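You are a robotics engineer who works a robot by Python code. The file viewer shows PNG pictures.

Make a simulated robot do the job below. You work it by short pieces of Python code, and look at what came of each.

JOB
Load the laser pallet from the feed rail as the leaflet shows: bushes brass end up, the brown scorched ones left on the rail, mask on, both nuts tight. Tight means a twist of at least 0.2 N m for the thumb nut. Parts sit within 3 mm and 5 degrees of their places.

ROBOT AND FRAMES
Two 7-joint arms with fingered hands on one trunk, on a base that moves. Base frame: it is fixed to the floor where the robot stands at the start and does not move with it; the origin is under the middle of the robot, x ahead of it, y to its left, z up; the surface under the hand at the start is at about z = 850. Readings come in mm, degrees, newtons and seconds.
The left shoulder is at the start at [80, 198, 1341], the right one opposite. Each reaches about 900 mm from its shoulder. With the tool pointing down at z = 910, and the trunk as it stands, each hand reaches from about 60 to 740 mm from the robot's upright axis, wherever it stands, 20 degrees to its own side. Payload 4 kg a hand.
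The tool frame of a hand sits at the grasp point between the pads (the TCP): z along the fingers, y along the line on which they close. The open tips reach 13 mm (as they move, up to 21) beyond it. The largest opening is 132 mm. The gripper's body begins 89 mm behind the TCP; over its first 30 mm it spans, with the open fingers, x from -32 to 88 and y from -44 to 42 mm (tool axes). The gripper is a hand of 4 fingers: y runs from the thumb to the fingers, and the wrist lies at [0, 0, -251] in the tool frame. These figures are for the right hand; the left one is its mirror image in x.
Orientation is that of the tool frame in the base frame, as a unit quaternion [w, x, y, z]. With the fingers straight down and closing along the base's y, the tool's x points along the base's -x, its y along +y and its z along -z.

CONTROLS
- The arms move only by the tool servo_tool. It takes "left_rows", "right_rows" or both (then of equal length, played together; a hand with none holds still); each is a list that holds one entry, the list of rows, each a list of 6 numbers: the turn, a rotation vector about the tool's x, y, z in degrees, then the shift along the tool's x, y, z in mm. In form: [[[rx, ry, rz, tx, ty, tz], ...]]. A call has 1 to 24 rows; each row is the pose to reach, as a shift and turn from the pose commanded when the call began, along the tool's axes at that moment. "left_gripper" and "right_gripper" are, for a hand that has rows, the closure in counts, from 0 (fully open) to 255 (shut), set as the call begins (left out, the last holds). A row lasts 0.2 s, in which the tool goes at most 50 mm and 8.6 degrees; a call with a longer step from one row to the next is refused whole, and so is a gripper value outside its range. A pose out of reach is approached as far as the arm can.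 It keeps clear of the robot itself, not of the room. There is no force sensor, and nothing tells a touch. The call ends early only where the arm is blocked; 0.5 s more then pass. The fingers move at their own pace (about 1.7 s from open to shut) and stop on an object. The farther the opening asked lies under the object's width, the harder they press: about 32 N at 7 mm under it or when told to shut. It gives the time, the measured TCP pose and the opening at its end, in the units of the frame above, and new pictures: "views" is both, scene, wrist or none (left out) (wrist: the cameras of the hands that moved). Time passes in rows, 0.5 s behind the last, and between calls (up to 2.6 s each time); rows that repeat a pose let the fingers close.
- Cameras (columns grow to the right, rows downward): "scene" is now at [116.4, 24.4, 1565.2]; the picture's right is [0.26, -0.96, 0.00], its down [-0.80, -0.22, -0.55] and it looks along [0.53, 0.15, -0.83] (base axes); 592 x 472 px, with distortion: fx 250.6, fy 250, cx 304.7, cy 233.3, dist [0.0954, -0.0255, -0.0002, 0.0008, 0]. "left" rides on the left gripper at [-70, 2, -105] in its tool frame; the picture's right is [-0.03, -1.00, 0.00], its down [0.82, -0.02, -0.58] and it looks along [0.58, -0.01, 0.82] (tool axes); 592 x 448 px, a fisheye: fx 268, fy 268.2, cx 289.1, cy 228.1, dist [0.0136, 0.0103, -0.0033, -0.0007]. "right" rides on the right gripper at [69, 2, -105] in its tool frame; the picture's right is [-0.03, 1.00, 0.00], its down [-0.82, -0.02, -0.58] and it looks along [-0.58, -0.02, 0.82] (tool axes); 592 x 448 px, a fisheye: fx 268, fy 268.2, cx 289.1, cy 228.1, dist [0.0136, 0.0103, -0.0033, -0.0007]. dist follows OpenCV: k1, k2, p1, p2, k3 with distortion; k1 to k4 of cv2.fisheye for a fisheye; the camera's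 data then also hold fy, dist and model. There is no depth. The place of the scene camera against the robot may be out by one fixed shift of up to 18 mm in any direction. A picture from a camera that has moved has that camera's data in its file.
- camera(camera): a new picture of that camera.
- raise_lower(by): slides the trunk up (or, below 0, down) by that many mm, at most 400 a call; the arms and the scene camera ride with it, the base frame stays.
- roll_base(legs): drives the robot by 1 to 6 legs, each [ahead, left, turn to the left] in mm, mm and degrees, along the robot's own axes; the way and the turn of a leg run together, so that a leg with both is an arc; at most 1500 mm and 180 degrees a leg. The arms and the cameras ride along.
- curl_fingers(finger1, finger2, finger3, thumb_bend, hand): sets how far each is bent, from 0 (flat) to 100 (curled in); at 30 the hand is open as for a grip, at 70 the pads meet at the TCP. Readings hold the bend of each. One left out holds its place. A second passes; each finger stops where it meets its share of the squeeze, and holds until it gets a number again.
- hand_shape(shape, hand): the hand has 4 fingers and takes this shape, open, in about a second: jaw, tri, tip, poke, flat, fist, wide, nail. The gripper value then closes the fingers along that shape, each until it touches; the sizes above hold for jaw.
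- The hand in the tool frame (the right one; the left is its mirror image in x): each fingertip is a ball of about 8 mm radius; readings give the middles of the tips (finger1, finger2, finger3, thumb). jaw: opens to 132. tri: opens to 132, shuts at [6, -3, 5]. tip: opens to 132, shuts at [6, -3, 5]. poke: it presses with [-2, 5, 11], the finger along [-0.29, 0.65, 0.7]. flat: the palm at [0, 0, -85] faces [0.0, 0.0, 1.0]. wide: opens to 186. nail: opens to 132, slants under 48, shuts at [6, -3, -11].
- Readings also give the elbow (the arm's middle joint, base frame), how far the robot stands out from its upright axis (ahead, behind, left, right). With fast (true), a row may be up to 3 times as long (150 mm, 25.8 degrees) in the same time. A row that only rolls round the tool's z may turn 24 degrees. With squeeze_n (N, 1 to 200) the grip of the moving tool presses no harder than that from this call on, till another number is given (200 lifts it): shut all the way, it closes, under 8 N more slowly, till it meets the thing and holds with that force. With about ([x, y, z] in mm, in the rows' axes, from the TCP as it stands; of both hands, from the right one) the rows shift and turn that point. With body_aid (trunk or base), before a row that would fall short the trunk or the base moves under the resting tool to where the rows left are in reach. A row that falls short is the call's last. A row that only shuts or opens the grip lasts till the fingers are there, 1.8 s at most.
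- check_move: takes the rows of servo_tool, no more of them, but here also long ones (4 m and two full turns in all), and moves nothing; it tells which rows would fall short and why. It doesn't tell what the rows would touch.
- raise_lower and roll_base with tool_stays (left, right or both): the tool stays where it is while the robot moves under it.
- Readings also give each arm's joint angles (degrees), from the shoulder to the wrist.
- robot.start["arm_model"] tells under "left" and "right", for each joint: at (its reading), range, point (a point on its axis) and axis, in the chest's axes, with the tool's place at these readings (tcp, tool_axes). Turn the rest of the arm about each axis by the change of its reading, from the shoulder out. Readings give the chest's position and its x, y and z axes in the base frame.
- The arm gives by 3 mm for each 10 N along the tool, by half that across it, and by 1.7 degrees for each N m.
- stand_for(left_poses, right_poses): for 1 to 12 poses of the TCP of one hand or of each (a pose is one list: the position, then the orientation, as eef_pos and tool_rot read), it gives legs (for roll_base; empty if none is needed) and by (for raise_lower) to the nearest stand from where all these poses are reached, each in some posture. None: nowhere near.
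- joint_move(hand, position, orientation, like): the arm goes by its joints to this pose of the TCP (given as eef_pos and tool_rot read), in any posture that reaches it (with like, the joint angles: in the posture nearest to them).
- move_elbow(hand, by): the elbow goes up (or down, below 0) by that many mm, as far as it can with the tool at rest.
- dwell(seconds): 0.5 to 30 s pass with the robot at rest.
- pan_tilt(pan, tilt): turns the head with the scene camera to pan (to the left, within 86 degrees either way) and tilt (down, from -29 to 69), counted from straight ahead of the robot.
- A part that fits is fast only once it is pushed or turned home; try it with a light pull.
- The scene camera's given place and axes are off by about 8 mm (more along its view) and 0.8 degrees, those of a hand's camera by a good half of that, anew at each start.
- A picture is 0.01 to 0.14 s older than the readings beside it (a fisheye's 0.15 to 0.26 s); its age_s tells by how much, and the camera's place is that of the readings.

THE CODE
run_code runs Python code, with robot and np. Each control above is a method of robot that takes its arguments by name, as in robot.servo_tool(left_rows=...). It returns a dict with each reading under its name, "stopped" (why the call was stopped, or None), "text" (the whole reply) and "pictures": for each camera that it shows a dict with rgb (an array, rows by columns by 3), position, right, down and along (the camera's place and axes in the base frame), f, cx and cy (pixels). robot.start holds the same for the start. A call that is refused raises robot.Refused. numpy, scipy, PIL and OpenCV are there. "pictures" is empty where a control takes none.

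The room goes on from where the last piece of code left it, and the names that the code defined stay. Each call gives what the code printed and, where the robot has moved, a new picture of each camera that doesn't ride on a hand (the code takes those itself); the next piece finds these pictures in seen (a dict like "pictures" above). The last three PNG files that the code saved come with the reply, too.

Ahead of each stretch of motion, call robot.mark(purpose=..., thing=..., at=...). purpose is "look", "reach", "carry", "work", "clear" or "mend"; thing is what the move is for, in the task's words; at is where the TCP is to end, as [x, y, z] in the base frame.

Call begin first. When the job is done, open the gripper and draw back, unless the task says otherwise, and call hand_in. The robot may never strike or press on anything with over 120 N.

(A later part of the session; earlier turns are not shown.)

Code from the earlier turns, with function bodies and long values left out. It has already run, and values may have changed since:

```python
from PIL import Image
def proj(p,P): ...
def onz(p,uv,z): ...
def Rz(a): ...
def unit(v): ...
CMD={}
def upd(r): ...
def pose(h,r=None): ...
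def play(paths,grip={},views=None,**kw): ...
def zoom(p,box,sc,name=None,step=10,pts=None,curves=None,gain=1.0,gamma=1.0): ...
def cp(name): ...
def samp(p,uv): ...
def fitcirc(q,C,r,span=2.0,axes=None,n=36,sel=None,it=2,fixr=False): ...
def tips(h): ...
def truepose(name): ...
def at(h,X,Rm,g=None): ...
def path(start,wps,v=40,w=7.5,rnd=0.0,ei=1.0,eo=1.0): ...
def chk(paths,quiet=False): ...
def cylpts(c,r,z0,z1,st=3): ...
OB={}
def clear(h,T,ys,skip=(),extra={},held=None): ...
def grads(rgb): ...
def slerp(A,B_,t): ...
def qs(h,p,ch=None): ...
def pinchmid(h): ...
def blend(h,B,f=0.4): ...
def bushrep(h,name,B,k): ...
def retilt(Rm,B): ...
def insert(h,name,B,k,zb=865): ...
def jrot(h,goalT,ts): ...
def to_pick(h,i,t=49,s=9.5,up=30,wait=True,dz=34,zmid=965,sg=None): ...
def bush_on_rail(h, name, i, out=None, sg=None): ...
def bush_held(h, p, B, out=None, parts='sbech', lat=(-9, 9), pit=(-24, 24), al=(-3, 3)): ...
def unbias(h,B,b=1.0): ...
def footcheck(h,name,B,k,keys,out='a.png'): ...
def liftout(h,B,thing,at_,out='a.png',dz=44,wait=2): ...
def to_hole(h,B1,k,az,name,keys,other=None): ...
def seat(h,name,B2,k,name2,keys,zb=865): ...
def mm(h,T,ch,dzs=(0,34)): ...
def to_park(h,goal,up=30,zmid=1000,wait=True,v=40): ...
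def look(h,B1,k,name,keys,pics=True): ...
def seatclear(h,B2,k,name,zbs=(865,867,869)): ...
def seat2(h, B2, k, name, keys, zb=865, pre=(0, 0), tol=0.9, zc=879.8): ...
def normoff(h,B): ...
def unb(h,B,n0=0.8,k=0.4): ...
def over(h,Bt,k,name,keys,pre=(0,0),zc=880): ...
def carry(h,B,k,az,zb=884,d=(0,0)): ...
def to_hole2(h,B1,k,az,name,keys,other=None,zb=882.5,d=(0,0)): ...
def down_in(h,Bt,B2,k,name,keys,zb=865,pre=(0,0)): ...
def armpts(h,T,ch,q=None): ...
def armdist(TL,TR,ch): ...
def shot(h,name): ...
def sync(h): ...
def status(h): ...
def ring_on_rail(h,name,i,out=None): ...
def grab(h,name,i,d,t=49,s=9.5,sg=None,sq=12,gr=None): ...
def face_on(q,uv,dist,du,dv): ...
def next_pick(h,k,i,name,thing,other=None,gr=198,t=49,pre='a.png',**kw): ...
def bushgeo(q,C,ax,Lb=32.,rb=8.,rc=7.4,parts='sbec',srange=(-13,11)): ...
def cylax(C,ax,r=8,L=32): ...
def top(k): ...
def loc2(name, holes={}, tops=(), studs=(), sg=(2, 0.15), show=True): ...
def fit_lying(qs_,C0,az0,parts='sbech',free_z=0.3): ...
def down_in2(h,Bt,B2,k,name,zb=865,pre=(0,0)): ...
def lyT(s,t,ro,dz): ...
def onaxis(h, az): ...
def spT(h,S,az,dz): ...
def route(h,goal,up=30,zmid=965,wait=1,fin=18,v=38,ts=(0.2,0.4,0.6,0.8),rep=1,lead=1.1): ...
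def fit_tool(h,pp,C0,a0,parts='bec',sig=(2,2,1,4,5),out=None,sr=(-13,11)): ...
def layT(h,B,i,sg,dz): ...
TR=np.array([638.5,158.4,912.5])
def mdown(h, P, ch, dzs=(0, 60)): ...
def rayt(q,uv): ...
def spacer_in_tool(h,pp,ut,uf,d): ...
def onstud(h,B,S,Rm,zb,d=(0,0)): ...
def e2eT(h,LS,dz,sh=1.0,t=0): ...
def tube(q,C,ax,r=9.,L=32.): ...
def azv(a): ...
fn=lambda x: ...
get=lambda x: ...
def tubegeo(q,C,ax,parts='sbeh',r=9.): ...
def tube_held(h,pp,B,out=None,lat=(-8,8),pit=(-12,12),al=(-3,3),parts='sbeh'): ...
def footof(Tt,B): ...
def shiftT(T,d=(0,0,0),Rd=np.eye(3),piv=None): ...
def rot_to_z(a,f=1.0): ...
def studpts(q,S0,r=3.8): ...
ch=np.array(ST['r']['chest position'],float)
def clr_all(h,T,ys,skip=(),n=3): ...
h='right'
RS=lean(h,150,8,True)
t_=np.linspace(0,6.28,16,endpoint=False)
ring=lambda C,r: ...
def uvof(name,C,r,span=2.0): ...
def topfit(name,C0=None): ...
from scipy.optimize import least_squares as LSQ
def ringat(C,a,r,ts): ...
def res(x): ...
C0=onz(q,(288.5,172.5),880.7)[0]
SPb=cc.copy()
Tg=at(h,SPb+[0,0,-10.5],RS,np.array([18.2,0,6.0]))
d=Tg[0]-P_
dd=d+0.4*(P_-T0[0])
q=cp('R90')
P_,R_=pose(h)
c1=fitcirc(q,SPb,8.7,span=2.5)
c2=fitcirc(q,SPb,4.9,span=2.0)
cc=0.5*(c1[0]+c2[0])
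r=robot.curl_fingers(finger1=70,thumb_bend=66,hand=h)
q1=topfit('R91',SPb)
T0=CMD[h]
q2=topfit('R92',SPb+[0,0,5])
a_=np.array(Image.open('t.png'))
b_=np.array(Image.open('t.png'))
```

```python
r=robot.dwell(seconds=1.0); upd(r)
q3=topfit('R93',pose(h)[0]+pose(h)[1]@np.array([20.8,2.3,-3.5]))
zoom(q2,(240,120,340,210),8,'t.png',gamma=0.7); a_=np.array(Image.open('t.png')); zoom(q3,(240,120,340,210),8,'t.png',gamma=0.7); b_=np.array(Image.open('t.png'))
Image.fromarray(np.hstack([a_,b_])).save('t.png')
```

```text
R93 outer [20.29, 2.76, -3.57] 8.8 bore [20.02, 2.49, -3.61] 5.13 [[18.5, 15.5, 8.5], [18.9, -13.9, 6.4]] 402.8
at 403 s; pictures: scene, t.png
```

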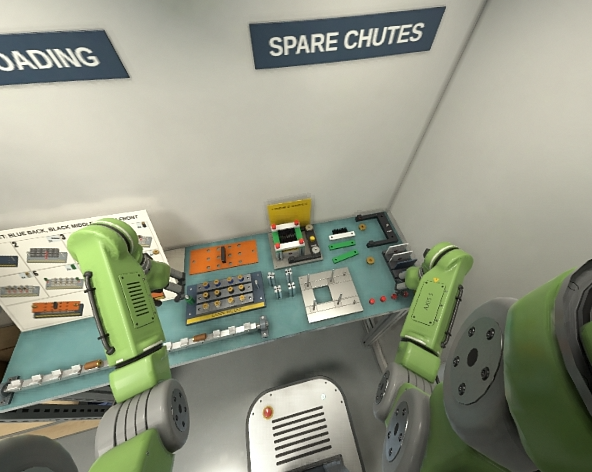

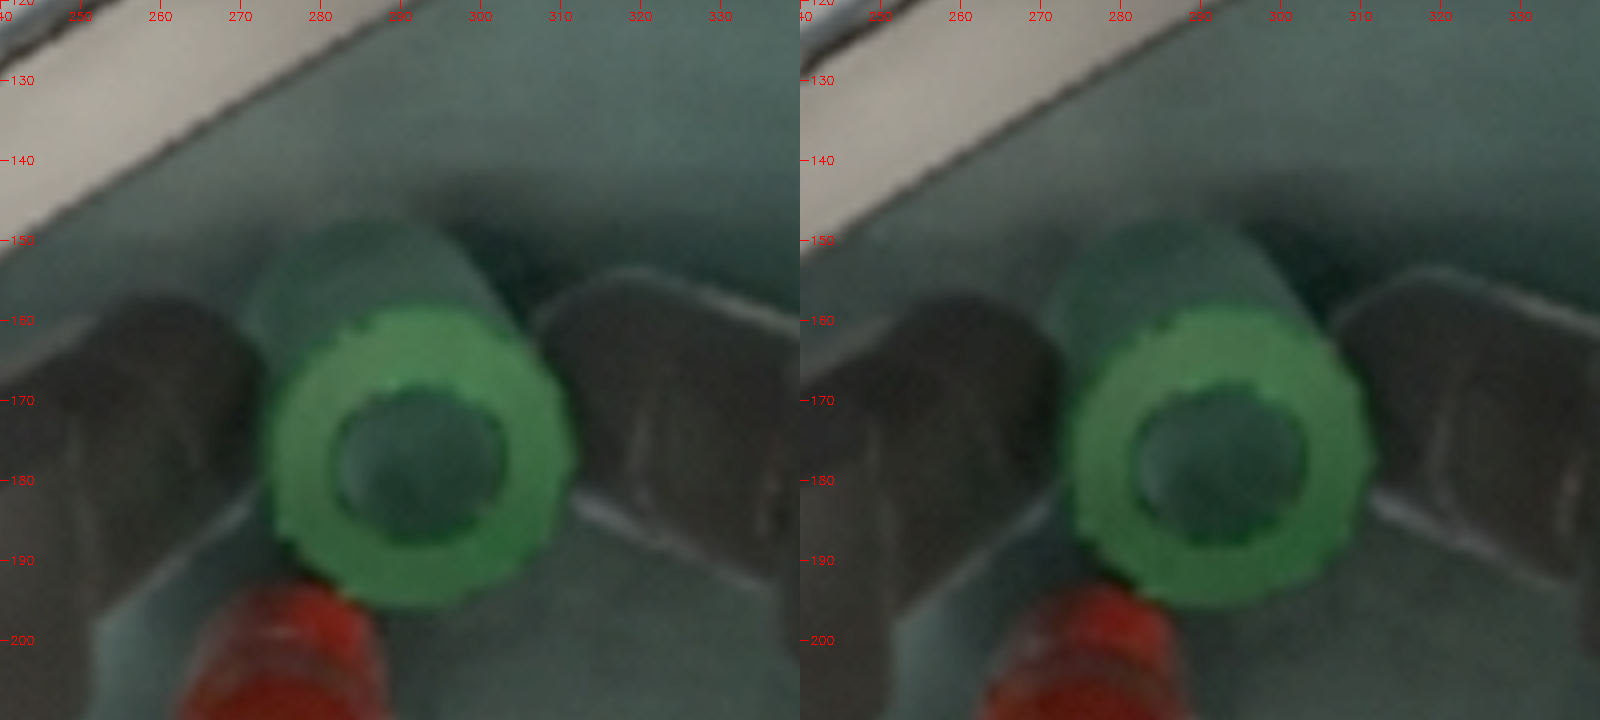

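```python
def edgepts(q,P3,Nout3,span=2.5,pol=0):
    # image edge points near projected 3D points, searched along the projected normal
    uv=proj(q,P3); un=proj(q,P3+0.3*Nout3)-uv; un/=np.linalg.norm(un,axis=1)[:,None]+1e-12
    s=np.linspace(-span,span,41); out=[];st=[]
    for u,n in zip(uv,un):
        v=samp(q,u+s[:,None]*n); g=np.linalg.norm(np.gradient(v,axis=0),axis=1)
        g=np.convolve(g,np.ones(5)/5,'same'); i=np.argmax(g); out.append(u+s[i]*n); st.append(g[i])
    return np.array(out),un,np.array(st)
def spgeo(Ct,a,cam_):
    e=unit((cam_-Ct)-a*((cam_-Ct)@a)); f=np.cross(a,e)
    def rg(C,r,deg):
        d=np.radians(deg); n=np.outer(np.cos(d),e)+np.outer(np.sin(d),f); return C+r*n,n
    parts=[rg(Ct,8.75,np.r_[-50:51:10,125:236:10]),rg(Ct,5.1,np.arange(0,360,15)),rg(Ct-32*a,8.9,np.arange(-60,61,6))]
    return np.vstack([p_[0] for p_ in parts]),np.vstack([p_[1] for p_ in parts])
def fitsp(name,Ct0,a0,zs=0.5,out=None):
    q=cp(name); P_,R_=truepose(name)
    x=np.r_[Ct0,a0[0]/abs(a0[2]),a0[1]/abs(a0[2])]; x0=x.copy()
    def W_(x): return P_+R_@x[:3],R_@unit(np.array([x[3],x[4],-1.]))
    for span in (3,2,1.5):
        G3,N3=spgeo(*W_(x),q['position']); E,un,st=edgepts(q,G3,N3,span)
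        f=lambda x:np.r_[((proj(q,spgeo(*W_(x),q['position'])[0])-E)*un).sum(1)/0.3,(x[2]-x0[2])/zs*2]
        s=LSQ(f,x,loss='cauchy',f_scale=1.5,x_scale=[1,1,1,.03,.03]); x=s.x
    a=unit(np.array([x[3],x[4],-1.])); print(name,'top in tool',x[:3].round(2).tolist(),'axis',a.round(3).tolist(),'world axis',(R_@a).round(3).tolist(),'med',np.median(np.abs(s.fun))*0.3)
    if out: zoom(q,(240,120,340,210),10,out,gamma=0.7,pts=proj(q,spgeo(*W_(x),q['position'])[0]))
    return x[:3],a
Ct2,a2=fitsp('R93',np.array([20.2,2.6,-3.3]),unit(np.array([0.14,0.1,-1])),out='a.png')
BS2=(Ct2-16*a2,a2)
# upright pose
P_,R_=pose(h)
Rm2=rot_to_z(RS@a2)@RS
for zb in (8,12,16):
    T=onstud(h,BS2,TR,Rm2,862.8+zb); print(zb,T[0].round(1),clr_all(h,T,(15.5,22,21,14),skip=('tR',)),clr_all(h,T,(22,22,21,22),skip=('tR',)),mm(h,T,ch,(0,50)))
print(armdist(pose('left'),T,ch))
```

```text
R93 top in tool [19.66, 2.37, -3.49] axis [0.141, 0.095, -0.985] world axis [-0.045, -0.08, 0.996] med 0.30995234157939683
8 [623.  169.4 896.4] [(-0.4, 'Y1', 'f31'), (1.9, 'Z1', 'f32'), (2.0, 'stripZ', 'f32')] [(-0.4, 'Y1', 'f31'), (1.9, 'Z1', 'f32'), (2.0, 'stripZ', 'f32')] 36
12 [623.  169.4 900.4] [(2.0, 'Z1', 'f32'), (2.1, 'Y1', 'f32'), (6.0, 'stripZ', 'f32')] [(2.0, 'Z1', 'f32'), (2.1, 'Y1', 'f32'), (6.0, 'stripZ', 'f32')] 36
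16 [623.  169.4 904.4] [(2.6, 'Z1', 'f32'), (4.2, 'Y1', 'f32'), (9.9, 'stripZ', 'f32')] [(2.6, 'Z1', 'f32'), (4.2, 'Y1', 'f32'), (9.9, 'stripZ', 'f32')] 36
170
at 403 s; pictures: a.png
```

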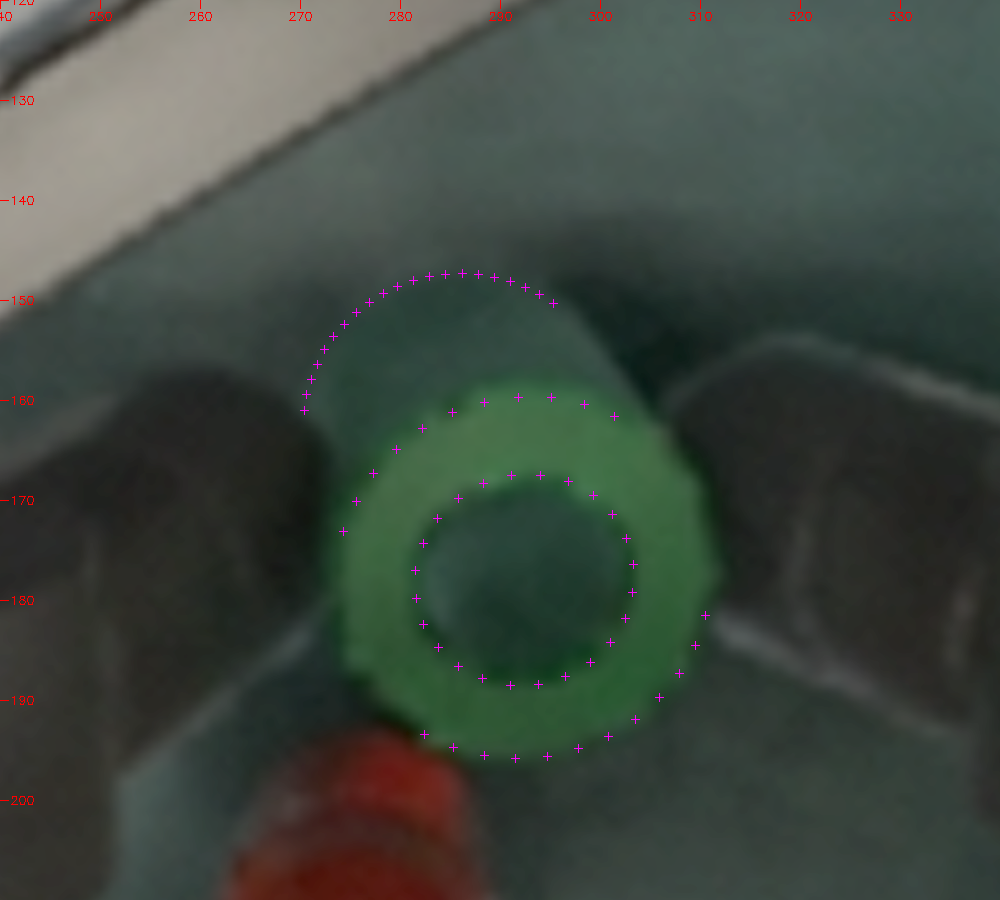

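```python
for daz in (-75,-66,-60,-55,-30,-5,0,10,15,20,25,30,35,40):
    Rm_=Rz(daz)@Rm2
    row=[]
    for zb in (8,14,20):
        T=onstud(h,BS2,TR,Rm_,862.8+zb); row.append(clear(h,T,(22,22,21,22),skip=('tR',)))
    print(150+daz,row,mm(h,T,ch,(0,50)))
```

```text
75 [(-2.0, 'Y1', 'f22'), (-1.6, 'Y1', 'f22'), (2.1, 'Y1', 'f22')] 31
84 [(-0.7, 'X1', 'f32'), (0.5, 'X1', 'f32'), (3.1, 'X1', 'f32')] 30
90 [(-3.9, 'X1', 'f32'), (-0.9, 'X1', 'f32'), (2.8, 'X1', 'f32')] 30
95 [(-4.9, 'X1', 'f32'), (-1.0, 'X1', 'f32'), (3.3, 'X1', 'f32')] 30
120 [(-7.7, 'Y1', 'f32'), (-5.7, 'Y1', 'f32'), (-3.7, 'Y1', 'f32')] 33
145 [(-3.5, 'Y1', 'f32'), (-0.3, 'Y1', 'f32'), (3.5, 'Y1', 'f32')] 35
150 [(-0.4, 'Y1', 'f31'), (2.2, 'Z1', 'f32'), (3.7, 'Z1', 'f32')] 35
160 [(-3.8, 'Z1', 'f32'), (-1.0, 'Z1', 'f32'), (2.6, 'Z1', 'f32')] 38
165 [(-5.1, 'Z1', 'f32'), (-1.2, 'Z1', 'f32'), (3.1, 'Z1', 'f32')] 37
170 [(-4.9, 'Z1', 'f32'), (-0.3, 'Z1', 'f32'), (4.2, 'Z1', 'f32')] 36
175 [(-3.3, 'Z1', 'f32'), (1.2, 'Z1', 'f32'), (5.8, 'Z1', 'f32')] 35
180 [(-2.5, 'Z1', 'f31'), (1.9, 'extr', 'f21'), (4.5, 'extr', 'f21')] 36
185 [(-2.7, 'extr', 'f21'), (-1.0, 'extr', 'f21'), (2.2, 'extr', 'f21')] 35
190 [(-5.6, 'extr', 'f21'), (-3.9, 'extr', 'f21'), (0.3, 'extr', 'f21')] 34
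at 403 s; pictures: none, as the robot has not moved
```

```python
T0=CMD[h]
Th=onstud(h,BS2,TR,Rm2,926)
wp=[(T0[0]+[0,1,30],T0[1]),(T0[0]+[8,45,85],T0[1]),(np.array([560.,-130,992]),slerp(T0[1],Rm2,0.4)),(np.array([605.,80,990]),slerp(T0[1],Rm2,0.9)),(Th[0]+[-2,-10,16],Rm2),Th]
p=path(T0,wp,v=40,w=7.5,rnd=1.0,ei=2.0,eo=2.5)+[Th,Th]
lows=[]
for T in p:
    Cc=T[0]+T[1]@BS2[0]
    held=cylpts(Cc[:2],9,Cc[2]-16,Cc[2]+16,4)
    dm=min((np.linalg.norm(OB[k][:,None,:]-held[None,::5,:],axis=2).min(),k) for k in ('rods','extr','rack','caps','tR'))
    lows.append((T[0].round(0).tolist(),clear(h,T,(16,22,21,14))[:2],(round(dm[0]),dm[1])))
print(*lows,sep='\n')
chk({h:p}); qs(h,p,ch)
```

```text
([514.0, -317.0, 890.0], (11.8, 'rack'), (12, 'rack'))
([516.0, -306.0, 916.0], (18.7, 'rack'), (24, 'rack'))
([520.0, -284.0, 946.0], (41.0, 'rack'), (26, 'rack'))
([527.0, -253.0, 966.0], (82.9, 'sidewall'), (51, 'rack'))
([537.0, -217.0, 975.0], (91.1, 'rods'), (82, 'rack'))
([547.0, -179.0, 983.0], (68.7, 'rods'), (101, 'caps'))
([557.0, -141.0, 989.0], (52.1, 'rods'), (71, 'rods'))
([566.0, -103.0, 991.0], (50.7, 'rods'), (44, 'rods'))
([574.0, -64.0, 991.0], (47.9, 'rods'), (33, 'rods'))
([582.0, -26.0, 991.0], (46.3, 'rods'), (36, 'rods'))
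([591.0, 13.0, 991.0], (47.3, 'rods'), (30, 'rods'))
([599.0, 52.0, 990.0], (64.6, 'sample'), (47, 'rods'))
([607.0, 90.0, 985.0], (57.0, 'sample'), (48, 'extr'))
([615.0, 127.0, 976.0], (51.6, 'tR'), (39, 'extr'))
([621.0, 159.0, 963.0], (39.1, 'tR'), (25, 'tR'))
([623.0, 168.0, 953.0], (30.3, 'tR'), (16, 'tR'))
([623.0, 169.0, 952.0], (29.0, 'tR'), (14, 'tR'))
([623.0, 169.0, 952.0], (29.0, 'tR'), (14, 'tR'))
([623.0, 169.0, 952.0], (29.0, 'tR'), (14, 'tR'))
19 rows: every row is in reach
margins [21, 26, 27, 32, 30, 27, 26, 27, 26, 26, 27, 24, 28, 32, 36, 36, 36, 36, 36] q5 [142, 131, 125, 121, 119, 127, 127] q7 [-141, -139, -117, -96, -81, -64, -64]
at 403 s; pictures: scene
```

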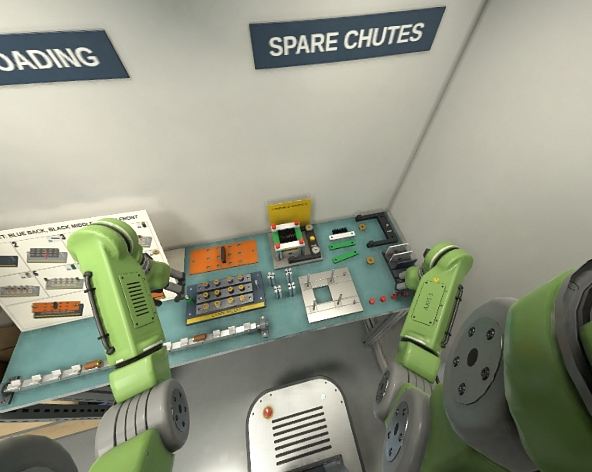

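```python
play({h:p})
shot('right','R94'); shot('left','L77')
q=cp('R94'); Image.fromarray(q['rgb']).resize((1184,896),Image.BICUBIC).save('a.png')
ql=cp('L77'); zoom(ql,(20,120,160,240),8,'b.png',gamma=0.8)
print(tips(h))
Ct3,a3=fitsp('R94',Ct2,a2,out='c.png')
```

```text
right t 407.3 P [624.6 168.8 953.3] err [ 1.6 -0.6  1.7] rot err [ 0.2  0.1 -0.3] gap 14.8 q [-40.4   9.6  25.3  71.7 116.8 139.1 -76.8] stopped None
[[ 18.5  15.5   8.5]
 [-18.3  22.3   5.3]
 [-17.7 -21.1   4.8]
 [ 18.9 -13.9   6.4]]
R94 top in tool [20.1, 2.33, -3.41] axis [0.145, 0.096, -0.985] world axis [0.004, -0.006, 1.0] med 0.40489710269505275
at 407 s; pictures: scene, a.png, b.png, c.png
```

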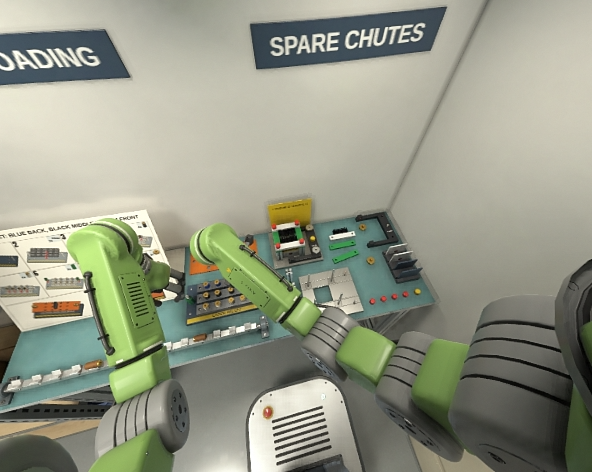

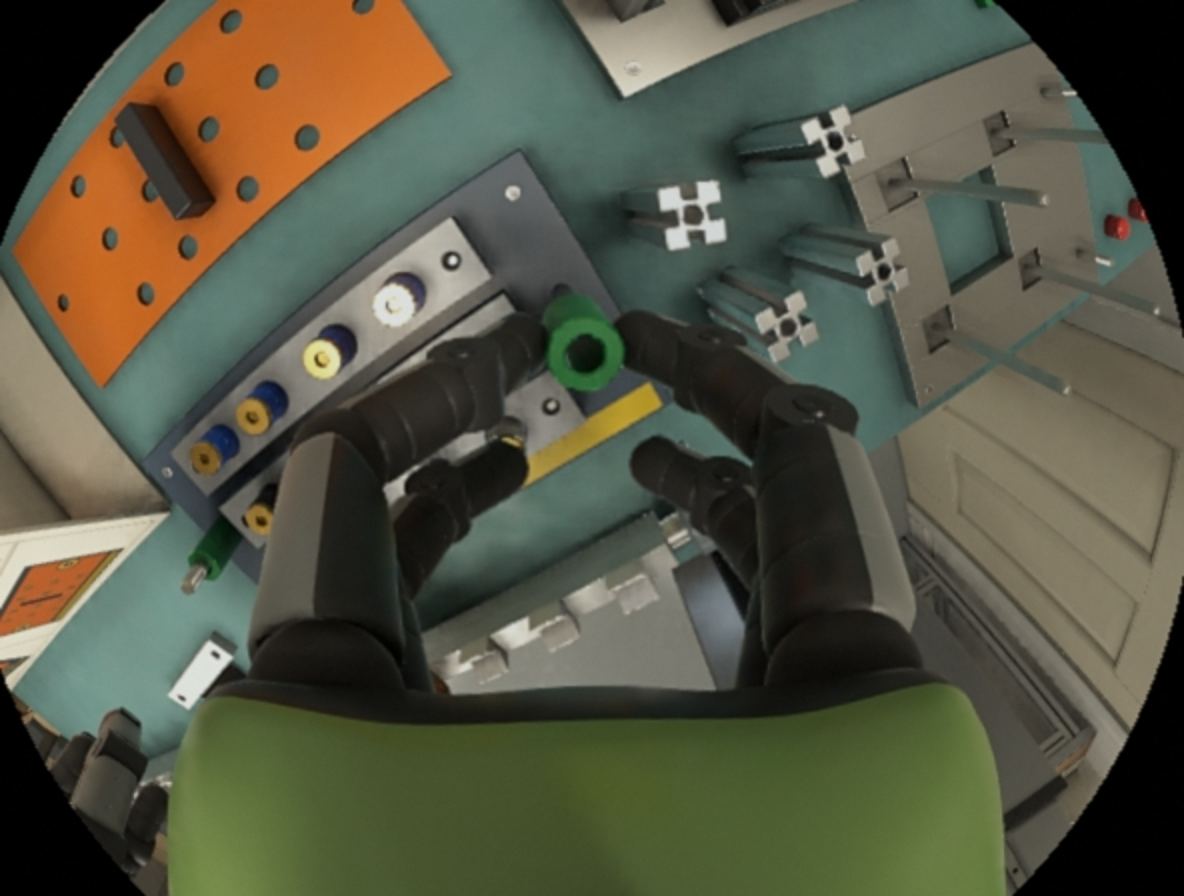

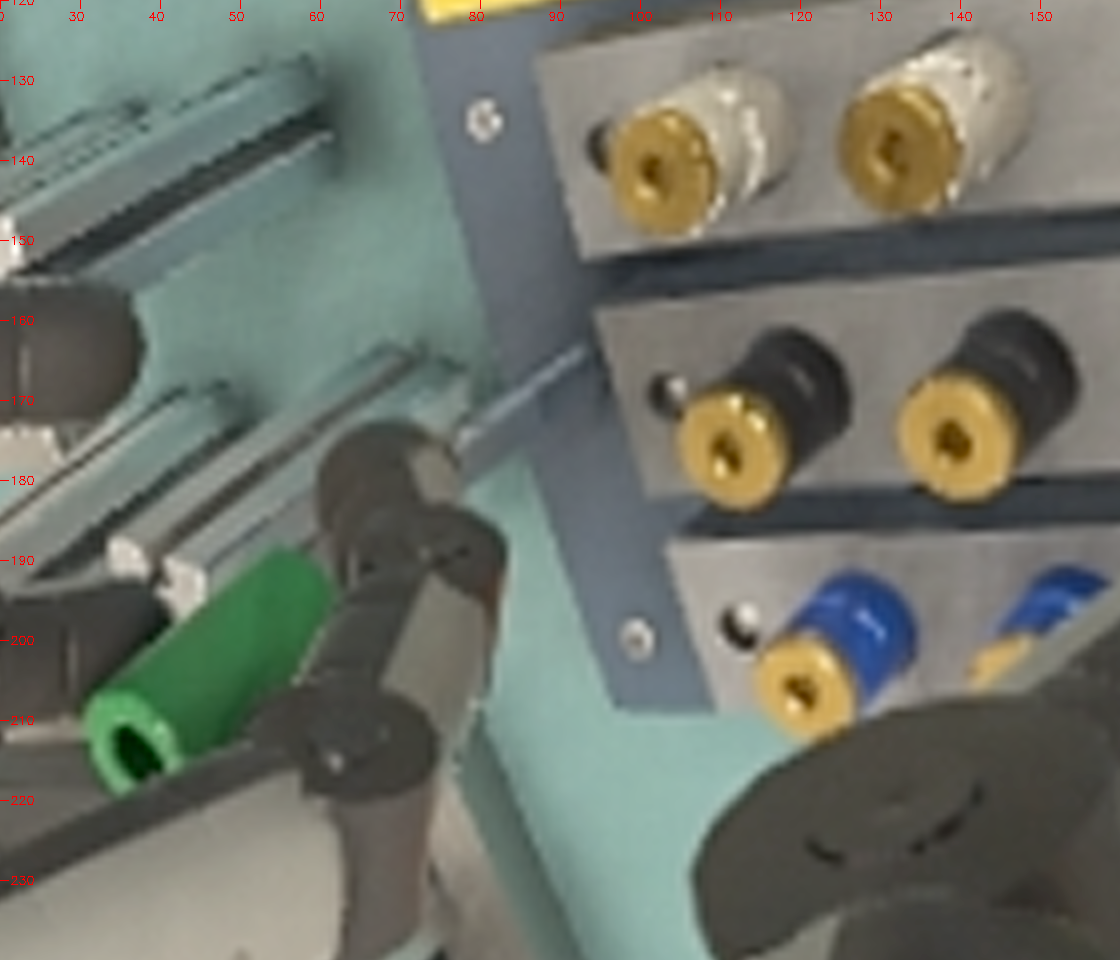

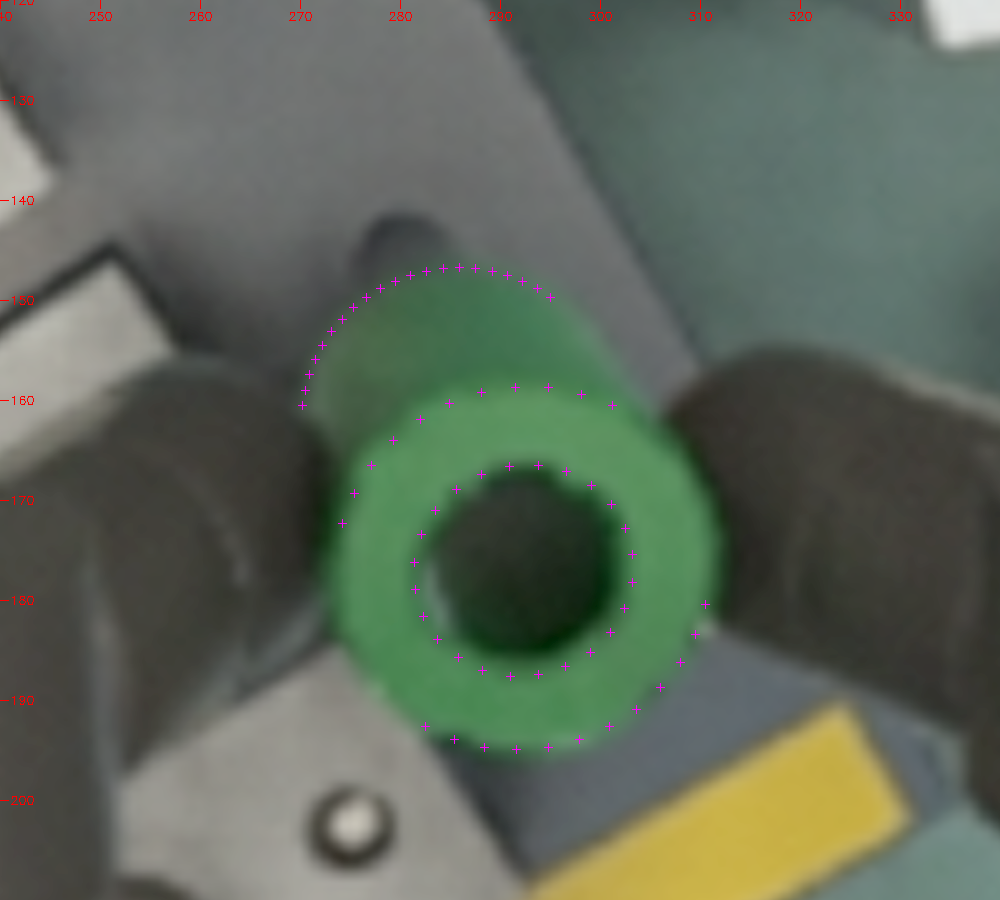

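```python
Tt=loc2('R94',tops=('X1','X2','X3','X4'))
print(Tt[0],pose(h)[0])
q=cp('R94')
Ct=Tt[0]+Tt[1]@Ct3; aw=Tt[1]@a3; Fw=Ct-32*aw; print('top',Ct.round(2).tolist(),'foot',Fw.round(2).tolist(),aw.round(3).tolist())
cb=fitcirc(q,np.array([TR[0],TR[1],862.8]),3.9,span=2.0,sel=np.arange(-100,41,10),fixr=True); print('stud base',cb)
zoom(q,(260,125,310,175),18,'a.png',gamma=0.6,pts=proj(q,ring(cb[0],3.9)))
Tl=loc2('L77',tops=('X1','Y1','Z1','Y2','Z2','Z3','Z4'))
ql=cp('L77')
pts=np.vstack([studpts(ql,np.array([cb[0][0],cb[0][1],912.5])),proj(ql,np.vstack([ringat(Ct,aw,9,t_),ringat(Fw,aw,9,t_)]))])
zoom(ql,(20,150,110,230),13,'b.png',gamma=0.7,pts=pts)
```

```text
[('tX1', [0.3, -1.0], 0.28), ('tX2', [-0.2, -0.4], 0.2), ('tX3', [0.5, -0.7], 0.13), ('tX4', [1.6, -1.1], 0.24)]
loc R94 [-0.31, 0.98, 0.62, 0.01, -0.0, 0.05] rms 0.71
[624.6 169.5 952.8] [624.6 168.8 953.3]
top [640.51, 158.18, 959.2] foot [640.4, 158.36, 927.2] [0.004, -0.006, 1.0]
stud base (array([638. , 157.6, 862.8]), 3.9, 0.0983419534458734)
[('tX1', [-1.0, 0.0], 0.22), ('tY1', [0.6, 0.4], 0.3), ('tZ1', [-0.2, 0.3], 0.29), ('tY2', [0.3, 0.4], 0.16), ('tZ2', [0.5, -0.0], 0.42), ('tZ3', [-0.3, -0.3], 0.16), ('tZ4', [0.5, 0.1], 0.13)]
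loc L77 [0.09, 0.24, 0.43, -0.01, -0.01, 0.03] rms 0.51
at 407 s; pictures: a.png, b.png
```

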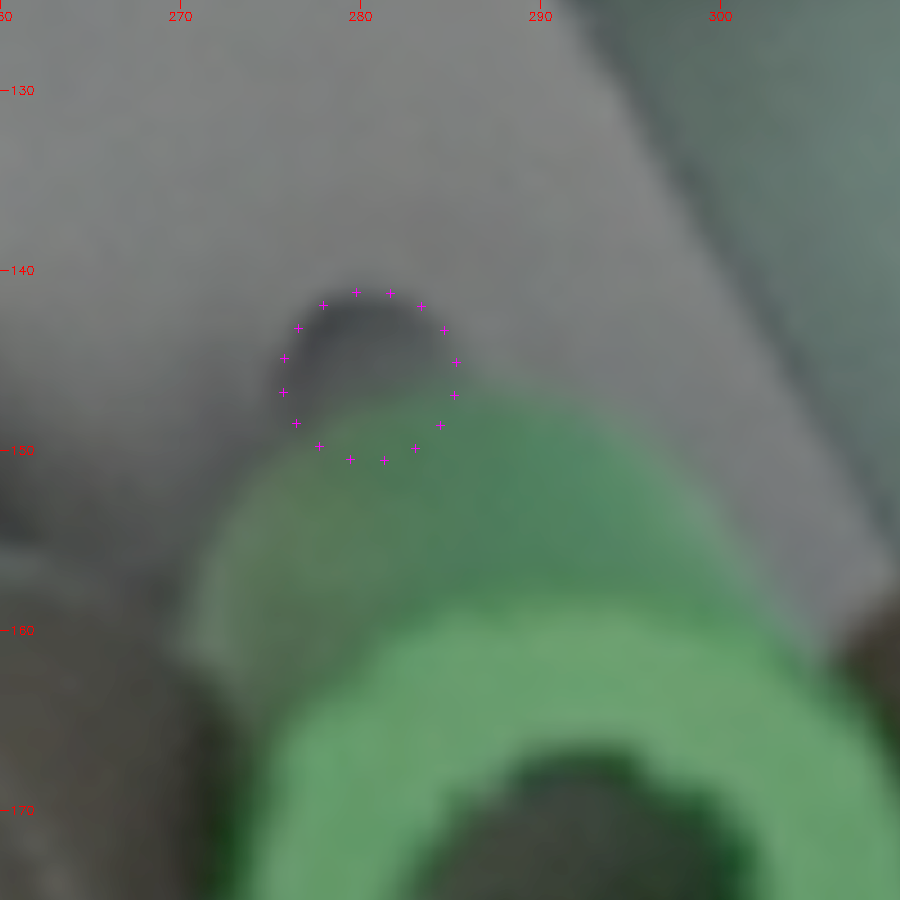

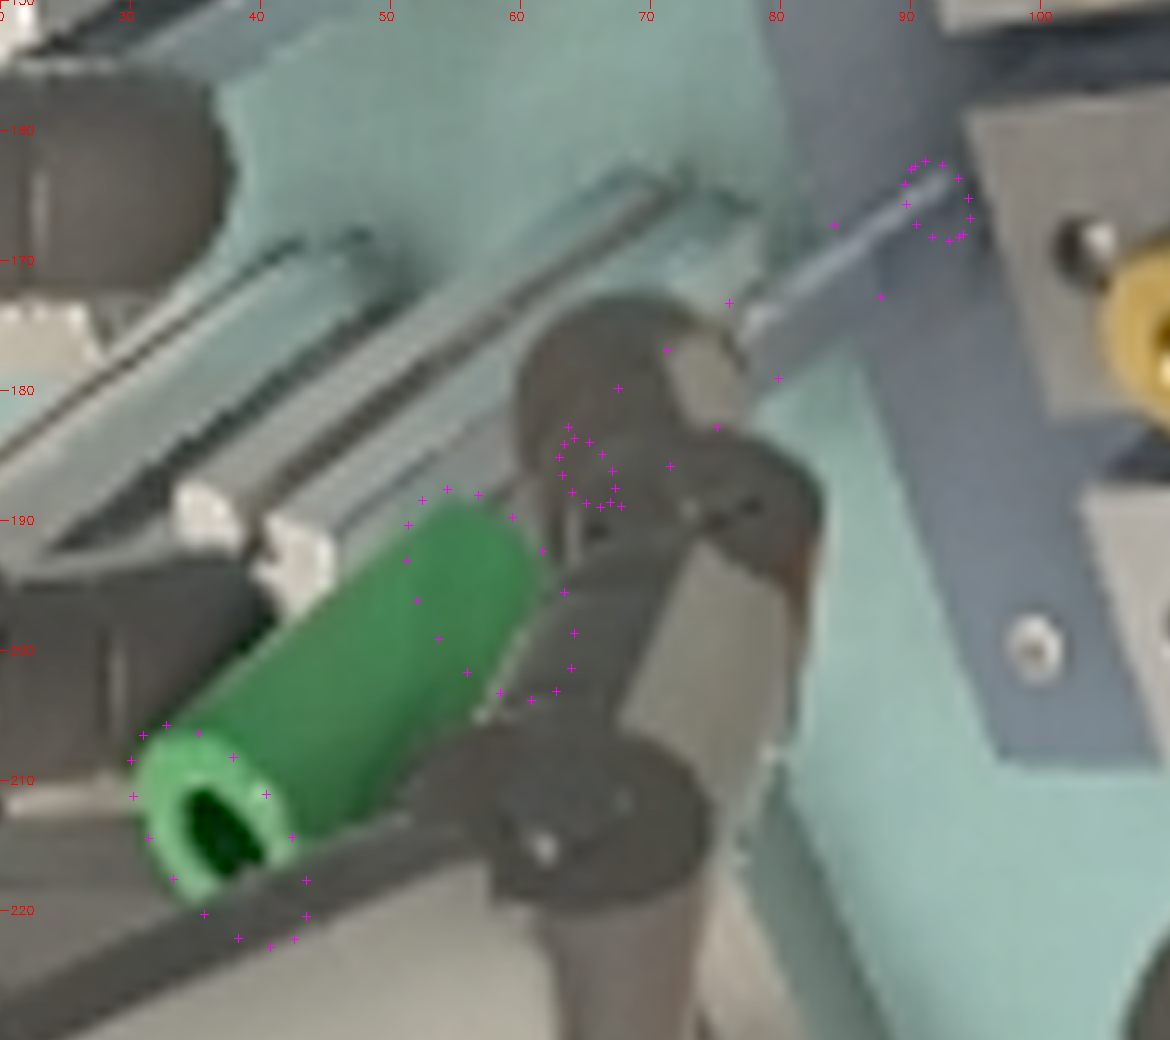

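```python
TRm=np.array([638.1,157.7,912.5])
def offs(name,Ct0,a0,tops=('X1','X2','X3','X4'),out=None):
    shot('right',name); Ct_,a_=fitsp(name,Ct0,a0)
    Tt=loc2(name,tops=tops,show=False); q=cp(name)
    Ct=Tt[0]+Tt[1]@Ct_; aw=Tt[1]@a_; Fw=Ct-32*aw
    cb=fitcirc(q,np.array([TRm[0],TRm[1],862.8]),3.9,span=1.5,sel=np.arange(-80,21,10),fixr=True)
    print('foot',Fw.round(2).tolist(),aw.round(3).tolist(),'stud base',cb[0].round(2).tolist(),round(cb[2],2))
    if out: zoom(q,(250,120,330,205),11,out,gamma=0.6,pts=proj(q,np.vstack([ring(cb[0],3.9),spgeo(Ct,aw,q['position'])[0]])))
    return Ct_,a_,Fw,aw,cb[0]
T0=CMD[h]
d=np.array([TRm[0]-Fw[0]+0.4,TRm[1]-Fw[1],915.5-Fw[2]])
play({h:[shiftT(T0,d*[0.7,0.7,0.45]),shiftT(T0,d*[1,1,0.9]),shiftT(T0,d),shiftT(T0,d),shiftT(T0,d)]})
Ct4,a4,Fw,aw,sb=offs('R95',Ct3,a3,out='a.png')
shot('left','L78'); loc2('L78',tops=('X1','Y1','Z1','Y2','Z2','Z3','Z4'),show=False); ql=cp('L78')
pts=np.vstack([studpts(ql,TRm),proj(ql,np.vstack([ringat(Fw+32*aw,aw,9,t_),ringat(Fw,aw,9,t_)]))])
zoom(ql,(20,150,110,230),13,'b.png',gamma=0.7,pts=pts)
```

```text
right t 408.4 P [622.4 168.3 938.3] err [ 1.3 -0.4 -1.6] rot err [ 0.2  0.1 -0.3] gap 14.8 q [-40.6   9.7  23.2  72.  119.2 136.  -74. ] stopped None
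R95 top in tool [19.9, 2.29, -3.02] axis [0.144, 0.099, -0.985] world axis [0.002, -0.008, 1.0] med 0.43903562552988656
loc R95 [-0.33, 0.3, -0.13, 0.0, 0.0, 0.06] rms 0.67
foot [637.3, 157.2, 911.96] [0.002, -0.008, 1.0] stud base [638.3, 158.87, 862.8] 0.06
loc L78 [-0.17, 0.14, 0.85, -0.02, -0.0, 0.02] rms 0.42
at 408 s; pictures: scene, a.png, b.png
```

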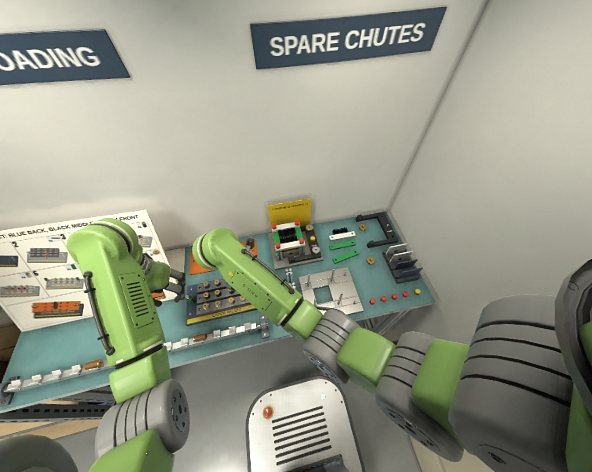

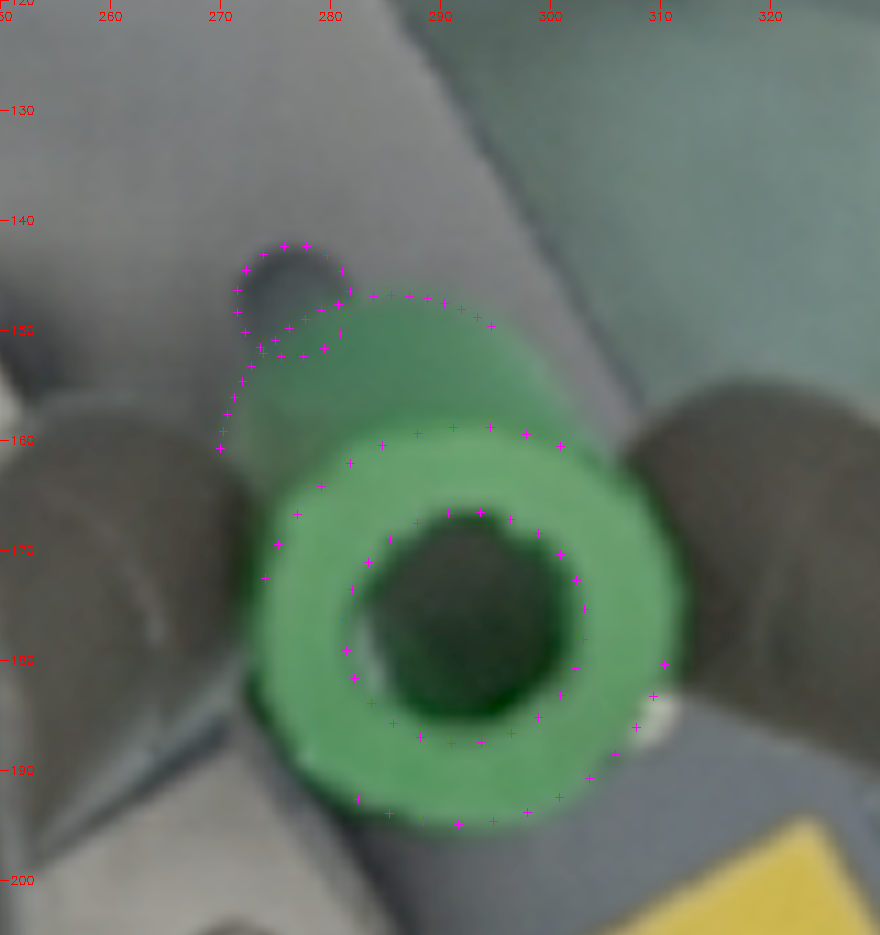

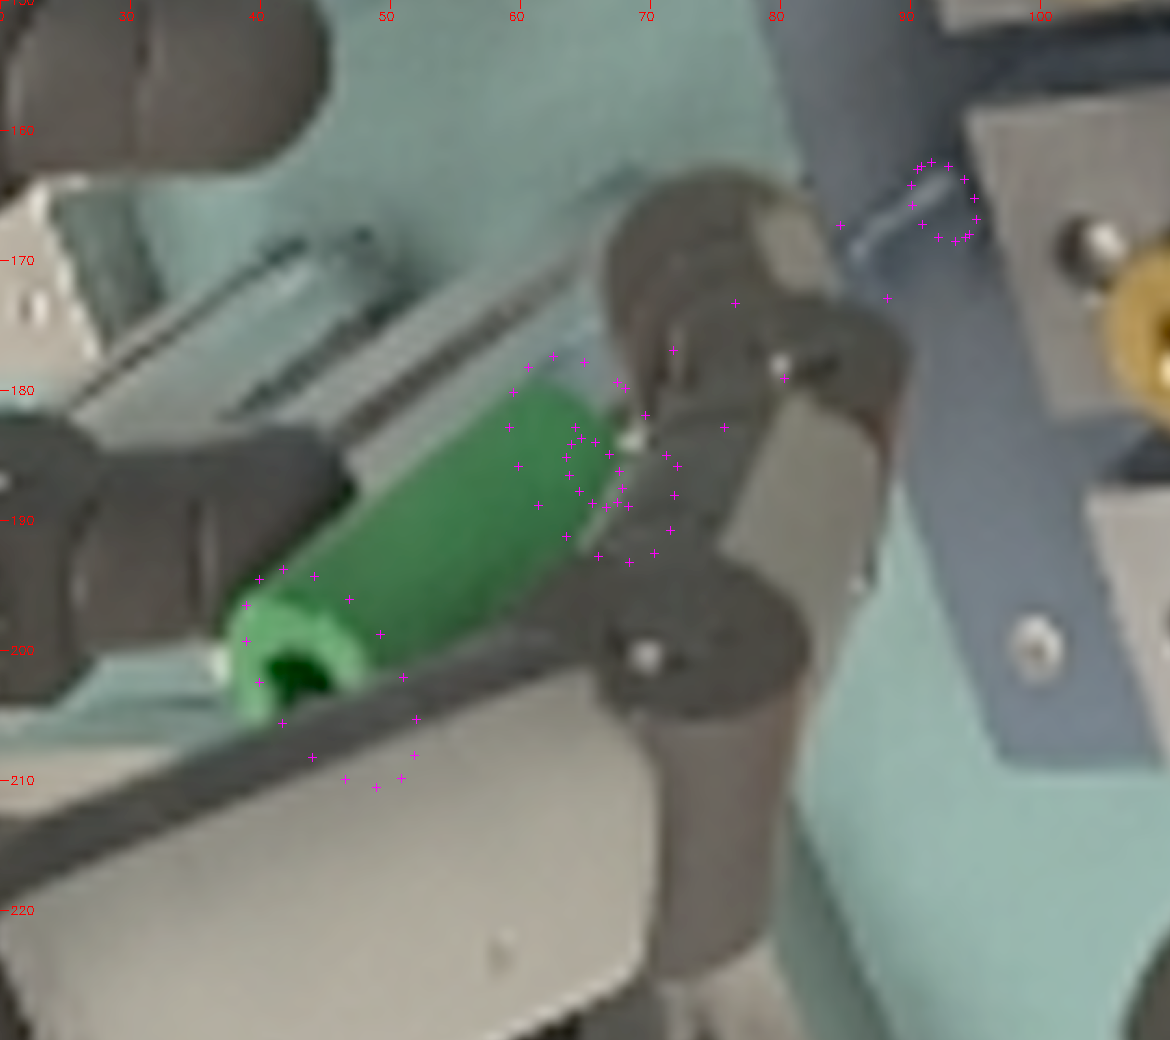

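```python
T0=CMD[h]
d=np.array([0.5,1.7,0.3])
play({h:[shiftT(T0,d)]*3})
Ct5,a5,Fw,aw,sb=offs('R96',Ct4,a4,out='a.png')
shot('left','L79'); loc2('L79',tops=('X1','Y1','Z1','Y2','Z2','Z3','Z4'),show=False); ql=cp('L79')
pts=np.vstack([studpts(ql,TRm),proj(ql,np.vstack([ringat(Fw+32*aw,aw,9,t_),ringat(Fw,aw,9,t_)]))])
zoom(ql,(20,150,110,230),13,'b.png',gamma=0.7,pts=pts)
```

```text
right t 409.1 P [621.5 170.4 940.2] err [-0.1 -0.   0. ] rot err [ 0.2 -0.  -0.3] gap 14.8 q [-40.8  10.   23.3  71.7 119.  136.2 -74. ] stopped None
R96 top in tool [19.91, 2.35, -3.0] axis [0.141, 0.098, -0.985] world axis [-0.003, -0.005, 1.0] med 0.3815315030268776
loc R96 [-0.15, -0.7, -0.33, -0.0, 0.0, 0.09] rms 0.98
foot [637.73, 158.52, 913.45] [-0.002, -0.005, 1.0] stud base [638.54, 158.96, 862.8] 0.03
loc L79 [-0.24, 0.06, 0.71, -0.02, -0.0, 0.03] rms 0.36
at 409 s; pictures: scene, a.png, b.png
```

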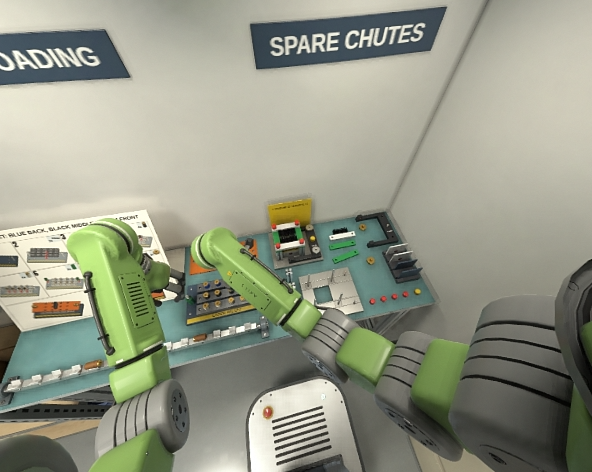

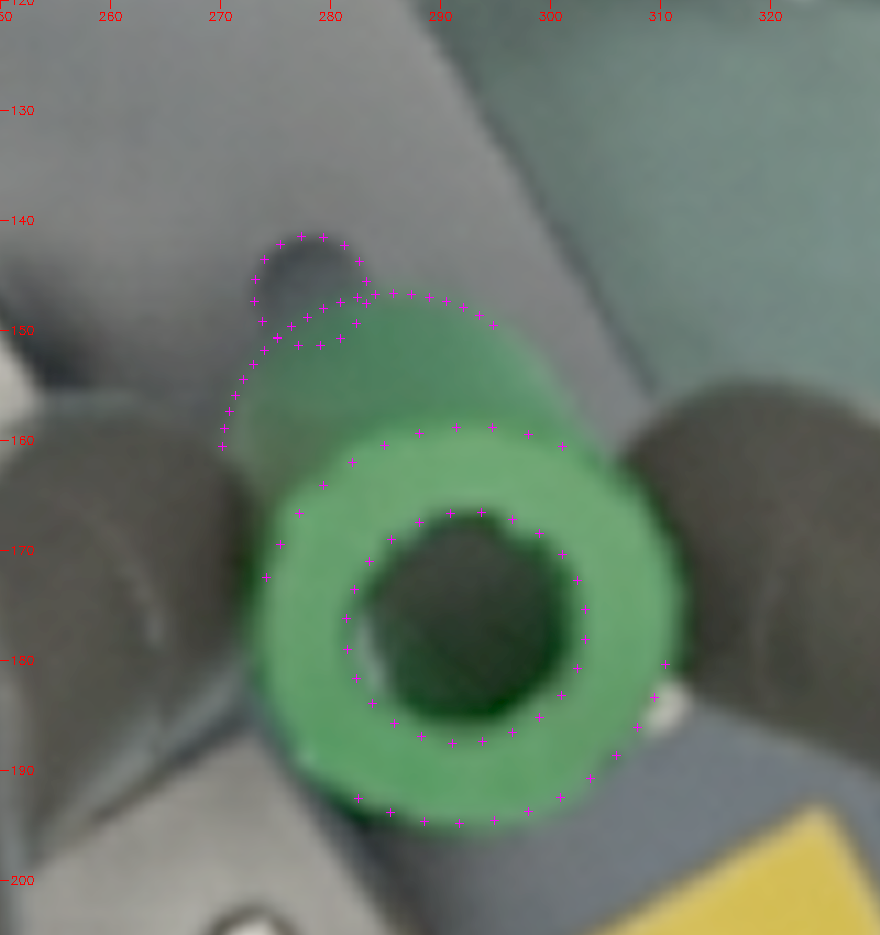

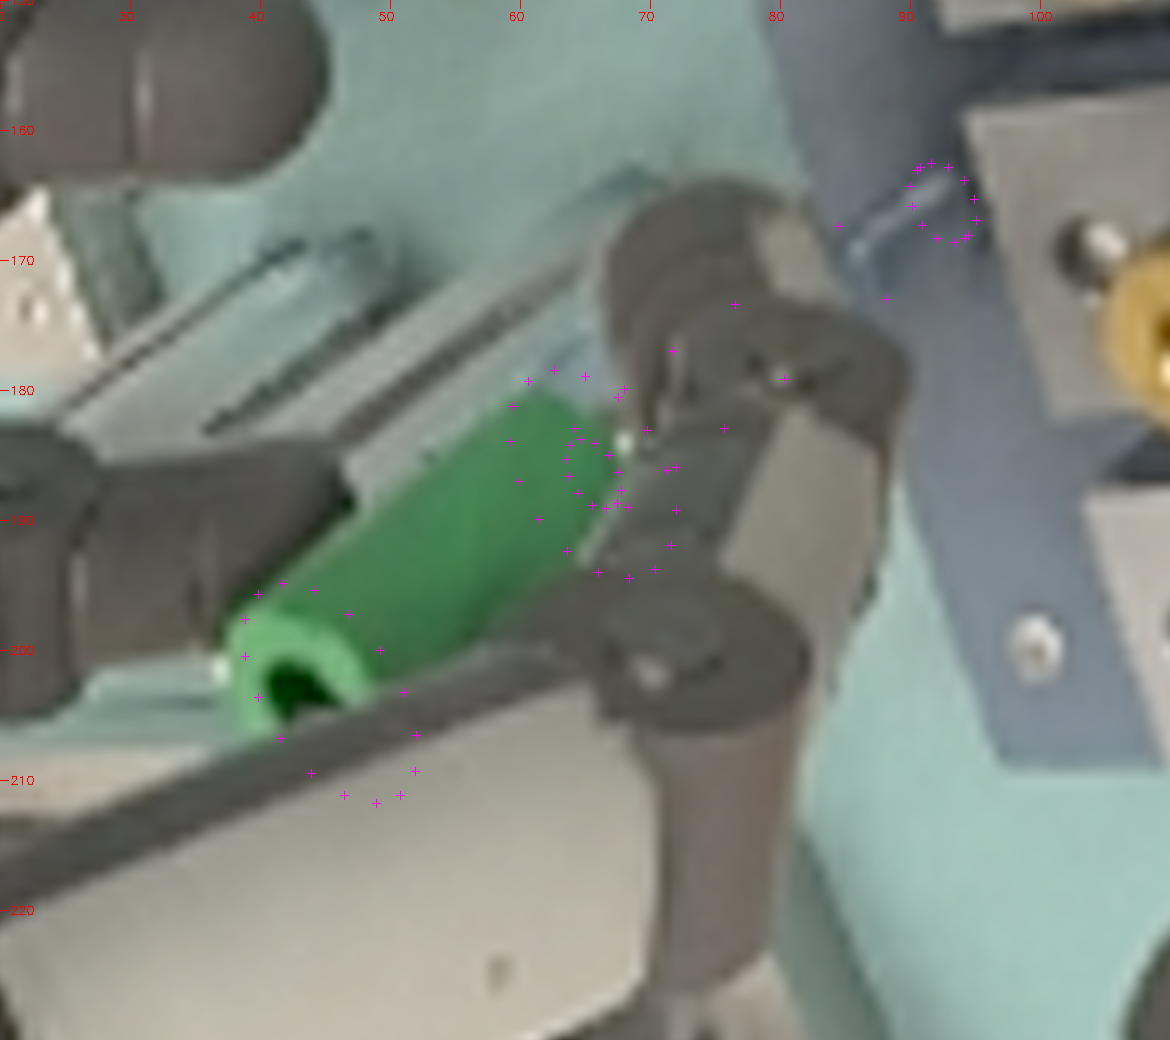

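```python
T0=CMD[h]
d=np.array([0.3,0.6,0])
play({h:[shiftT(T0,d+[0,0,-z]) for z in (1.5,4,8,13,13)]})
Ct6,a6,Fw,aw,sb=offs('R97',Ct5,a5,out='a.png'); print(tips(h))
q=cp('R97'); Image.fromarray(q['rgb']).resize((1184,896),Image.BICUBIC).save('b.png')
Tt=truepose('R97')
for z in (884,880,876): print(z,clr_all(h,shiftT(Tt,(0,0,z-Fw[2])),(22,22,21,22),skip=('tR',)))
```

```text
right t 410.4 P [622.1 170.2 926.3] err [ 0.2 -0.8 -0.9] rot err [ 0.2 -0.  -0.1] gap 14.8 q [-40.8  10.7  21.1  71.2 121.5 132.8 -71.2] stopped None
R97 top in tool [19.14, 2.14, -1.51] axis [0.127, 0.09, -0.988] world axis [-0.01, 0.008, 1.0] med 0.3840171516935181
loc R97 [-0.62, 1.14, 0.15, 0.0, 0.0, 0.07] rms 0.58
foot [637.47, 160.21, 898.73] [-0.01, 0.008, 1.0] stud base [638.75, 159.34, 862.8] 0.06
[[ 18.5  15.5   8.5]
 [-18.3  22.3   5.3]
 [-17.7 -21.1   4.8]
 [ 18.9 -13.9   6.4]]
884 [(3.6, 'Z1', 'f32'), (9.0, 'Y1', 'f32'), (16.3, 'extr', 'f11')]
880 [(1.5, 'Z1', 'f32'), (6.6, 'Y1', 'f32'), (13.3, 'stripZ', 'f32')]
876 [(0.5, 'Z1', 'f32'), (4.5, 'Y1', 'f32'), (9.3, 'stripZ', 'f32')]
at 410 s; pictures: scene, a.png, b.png
```

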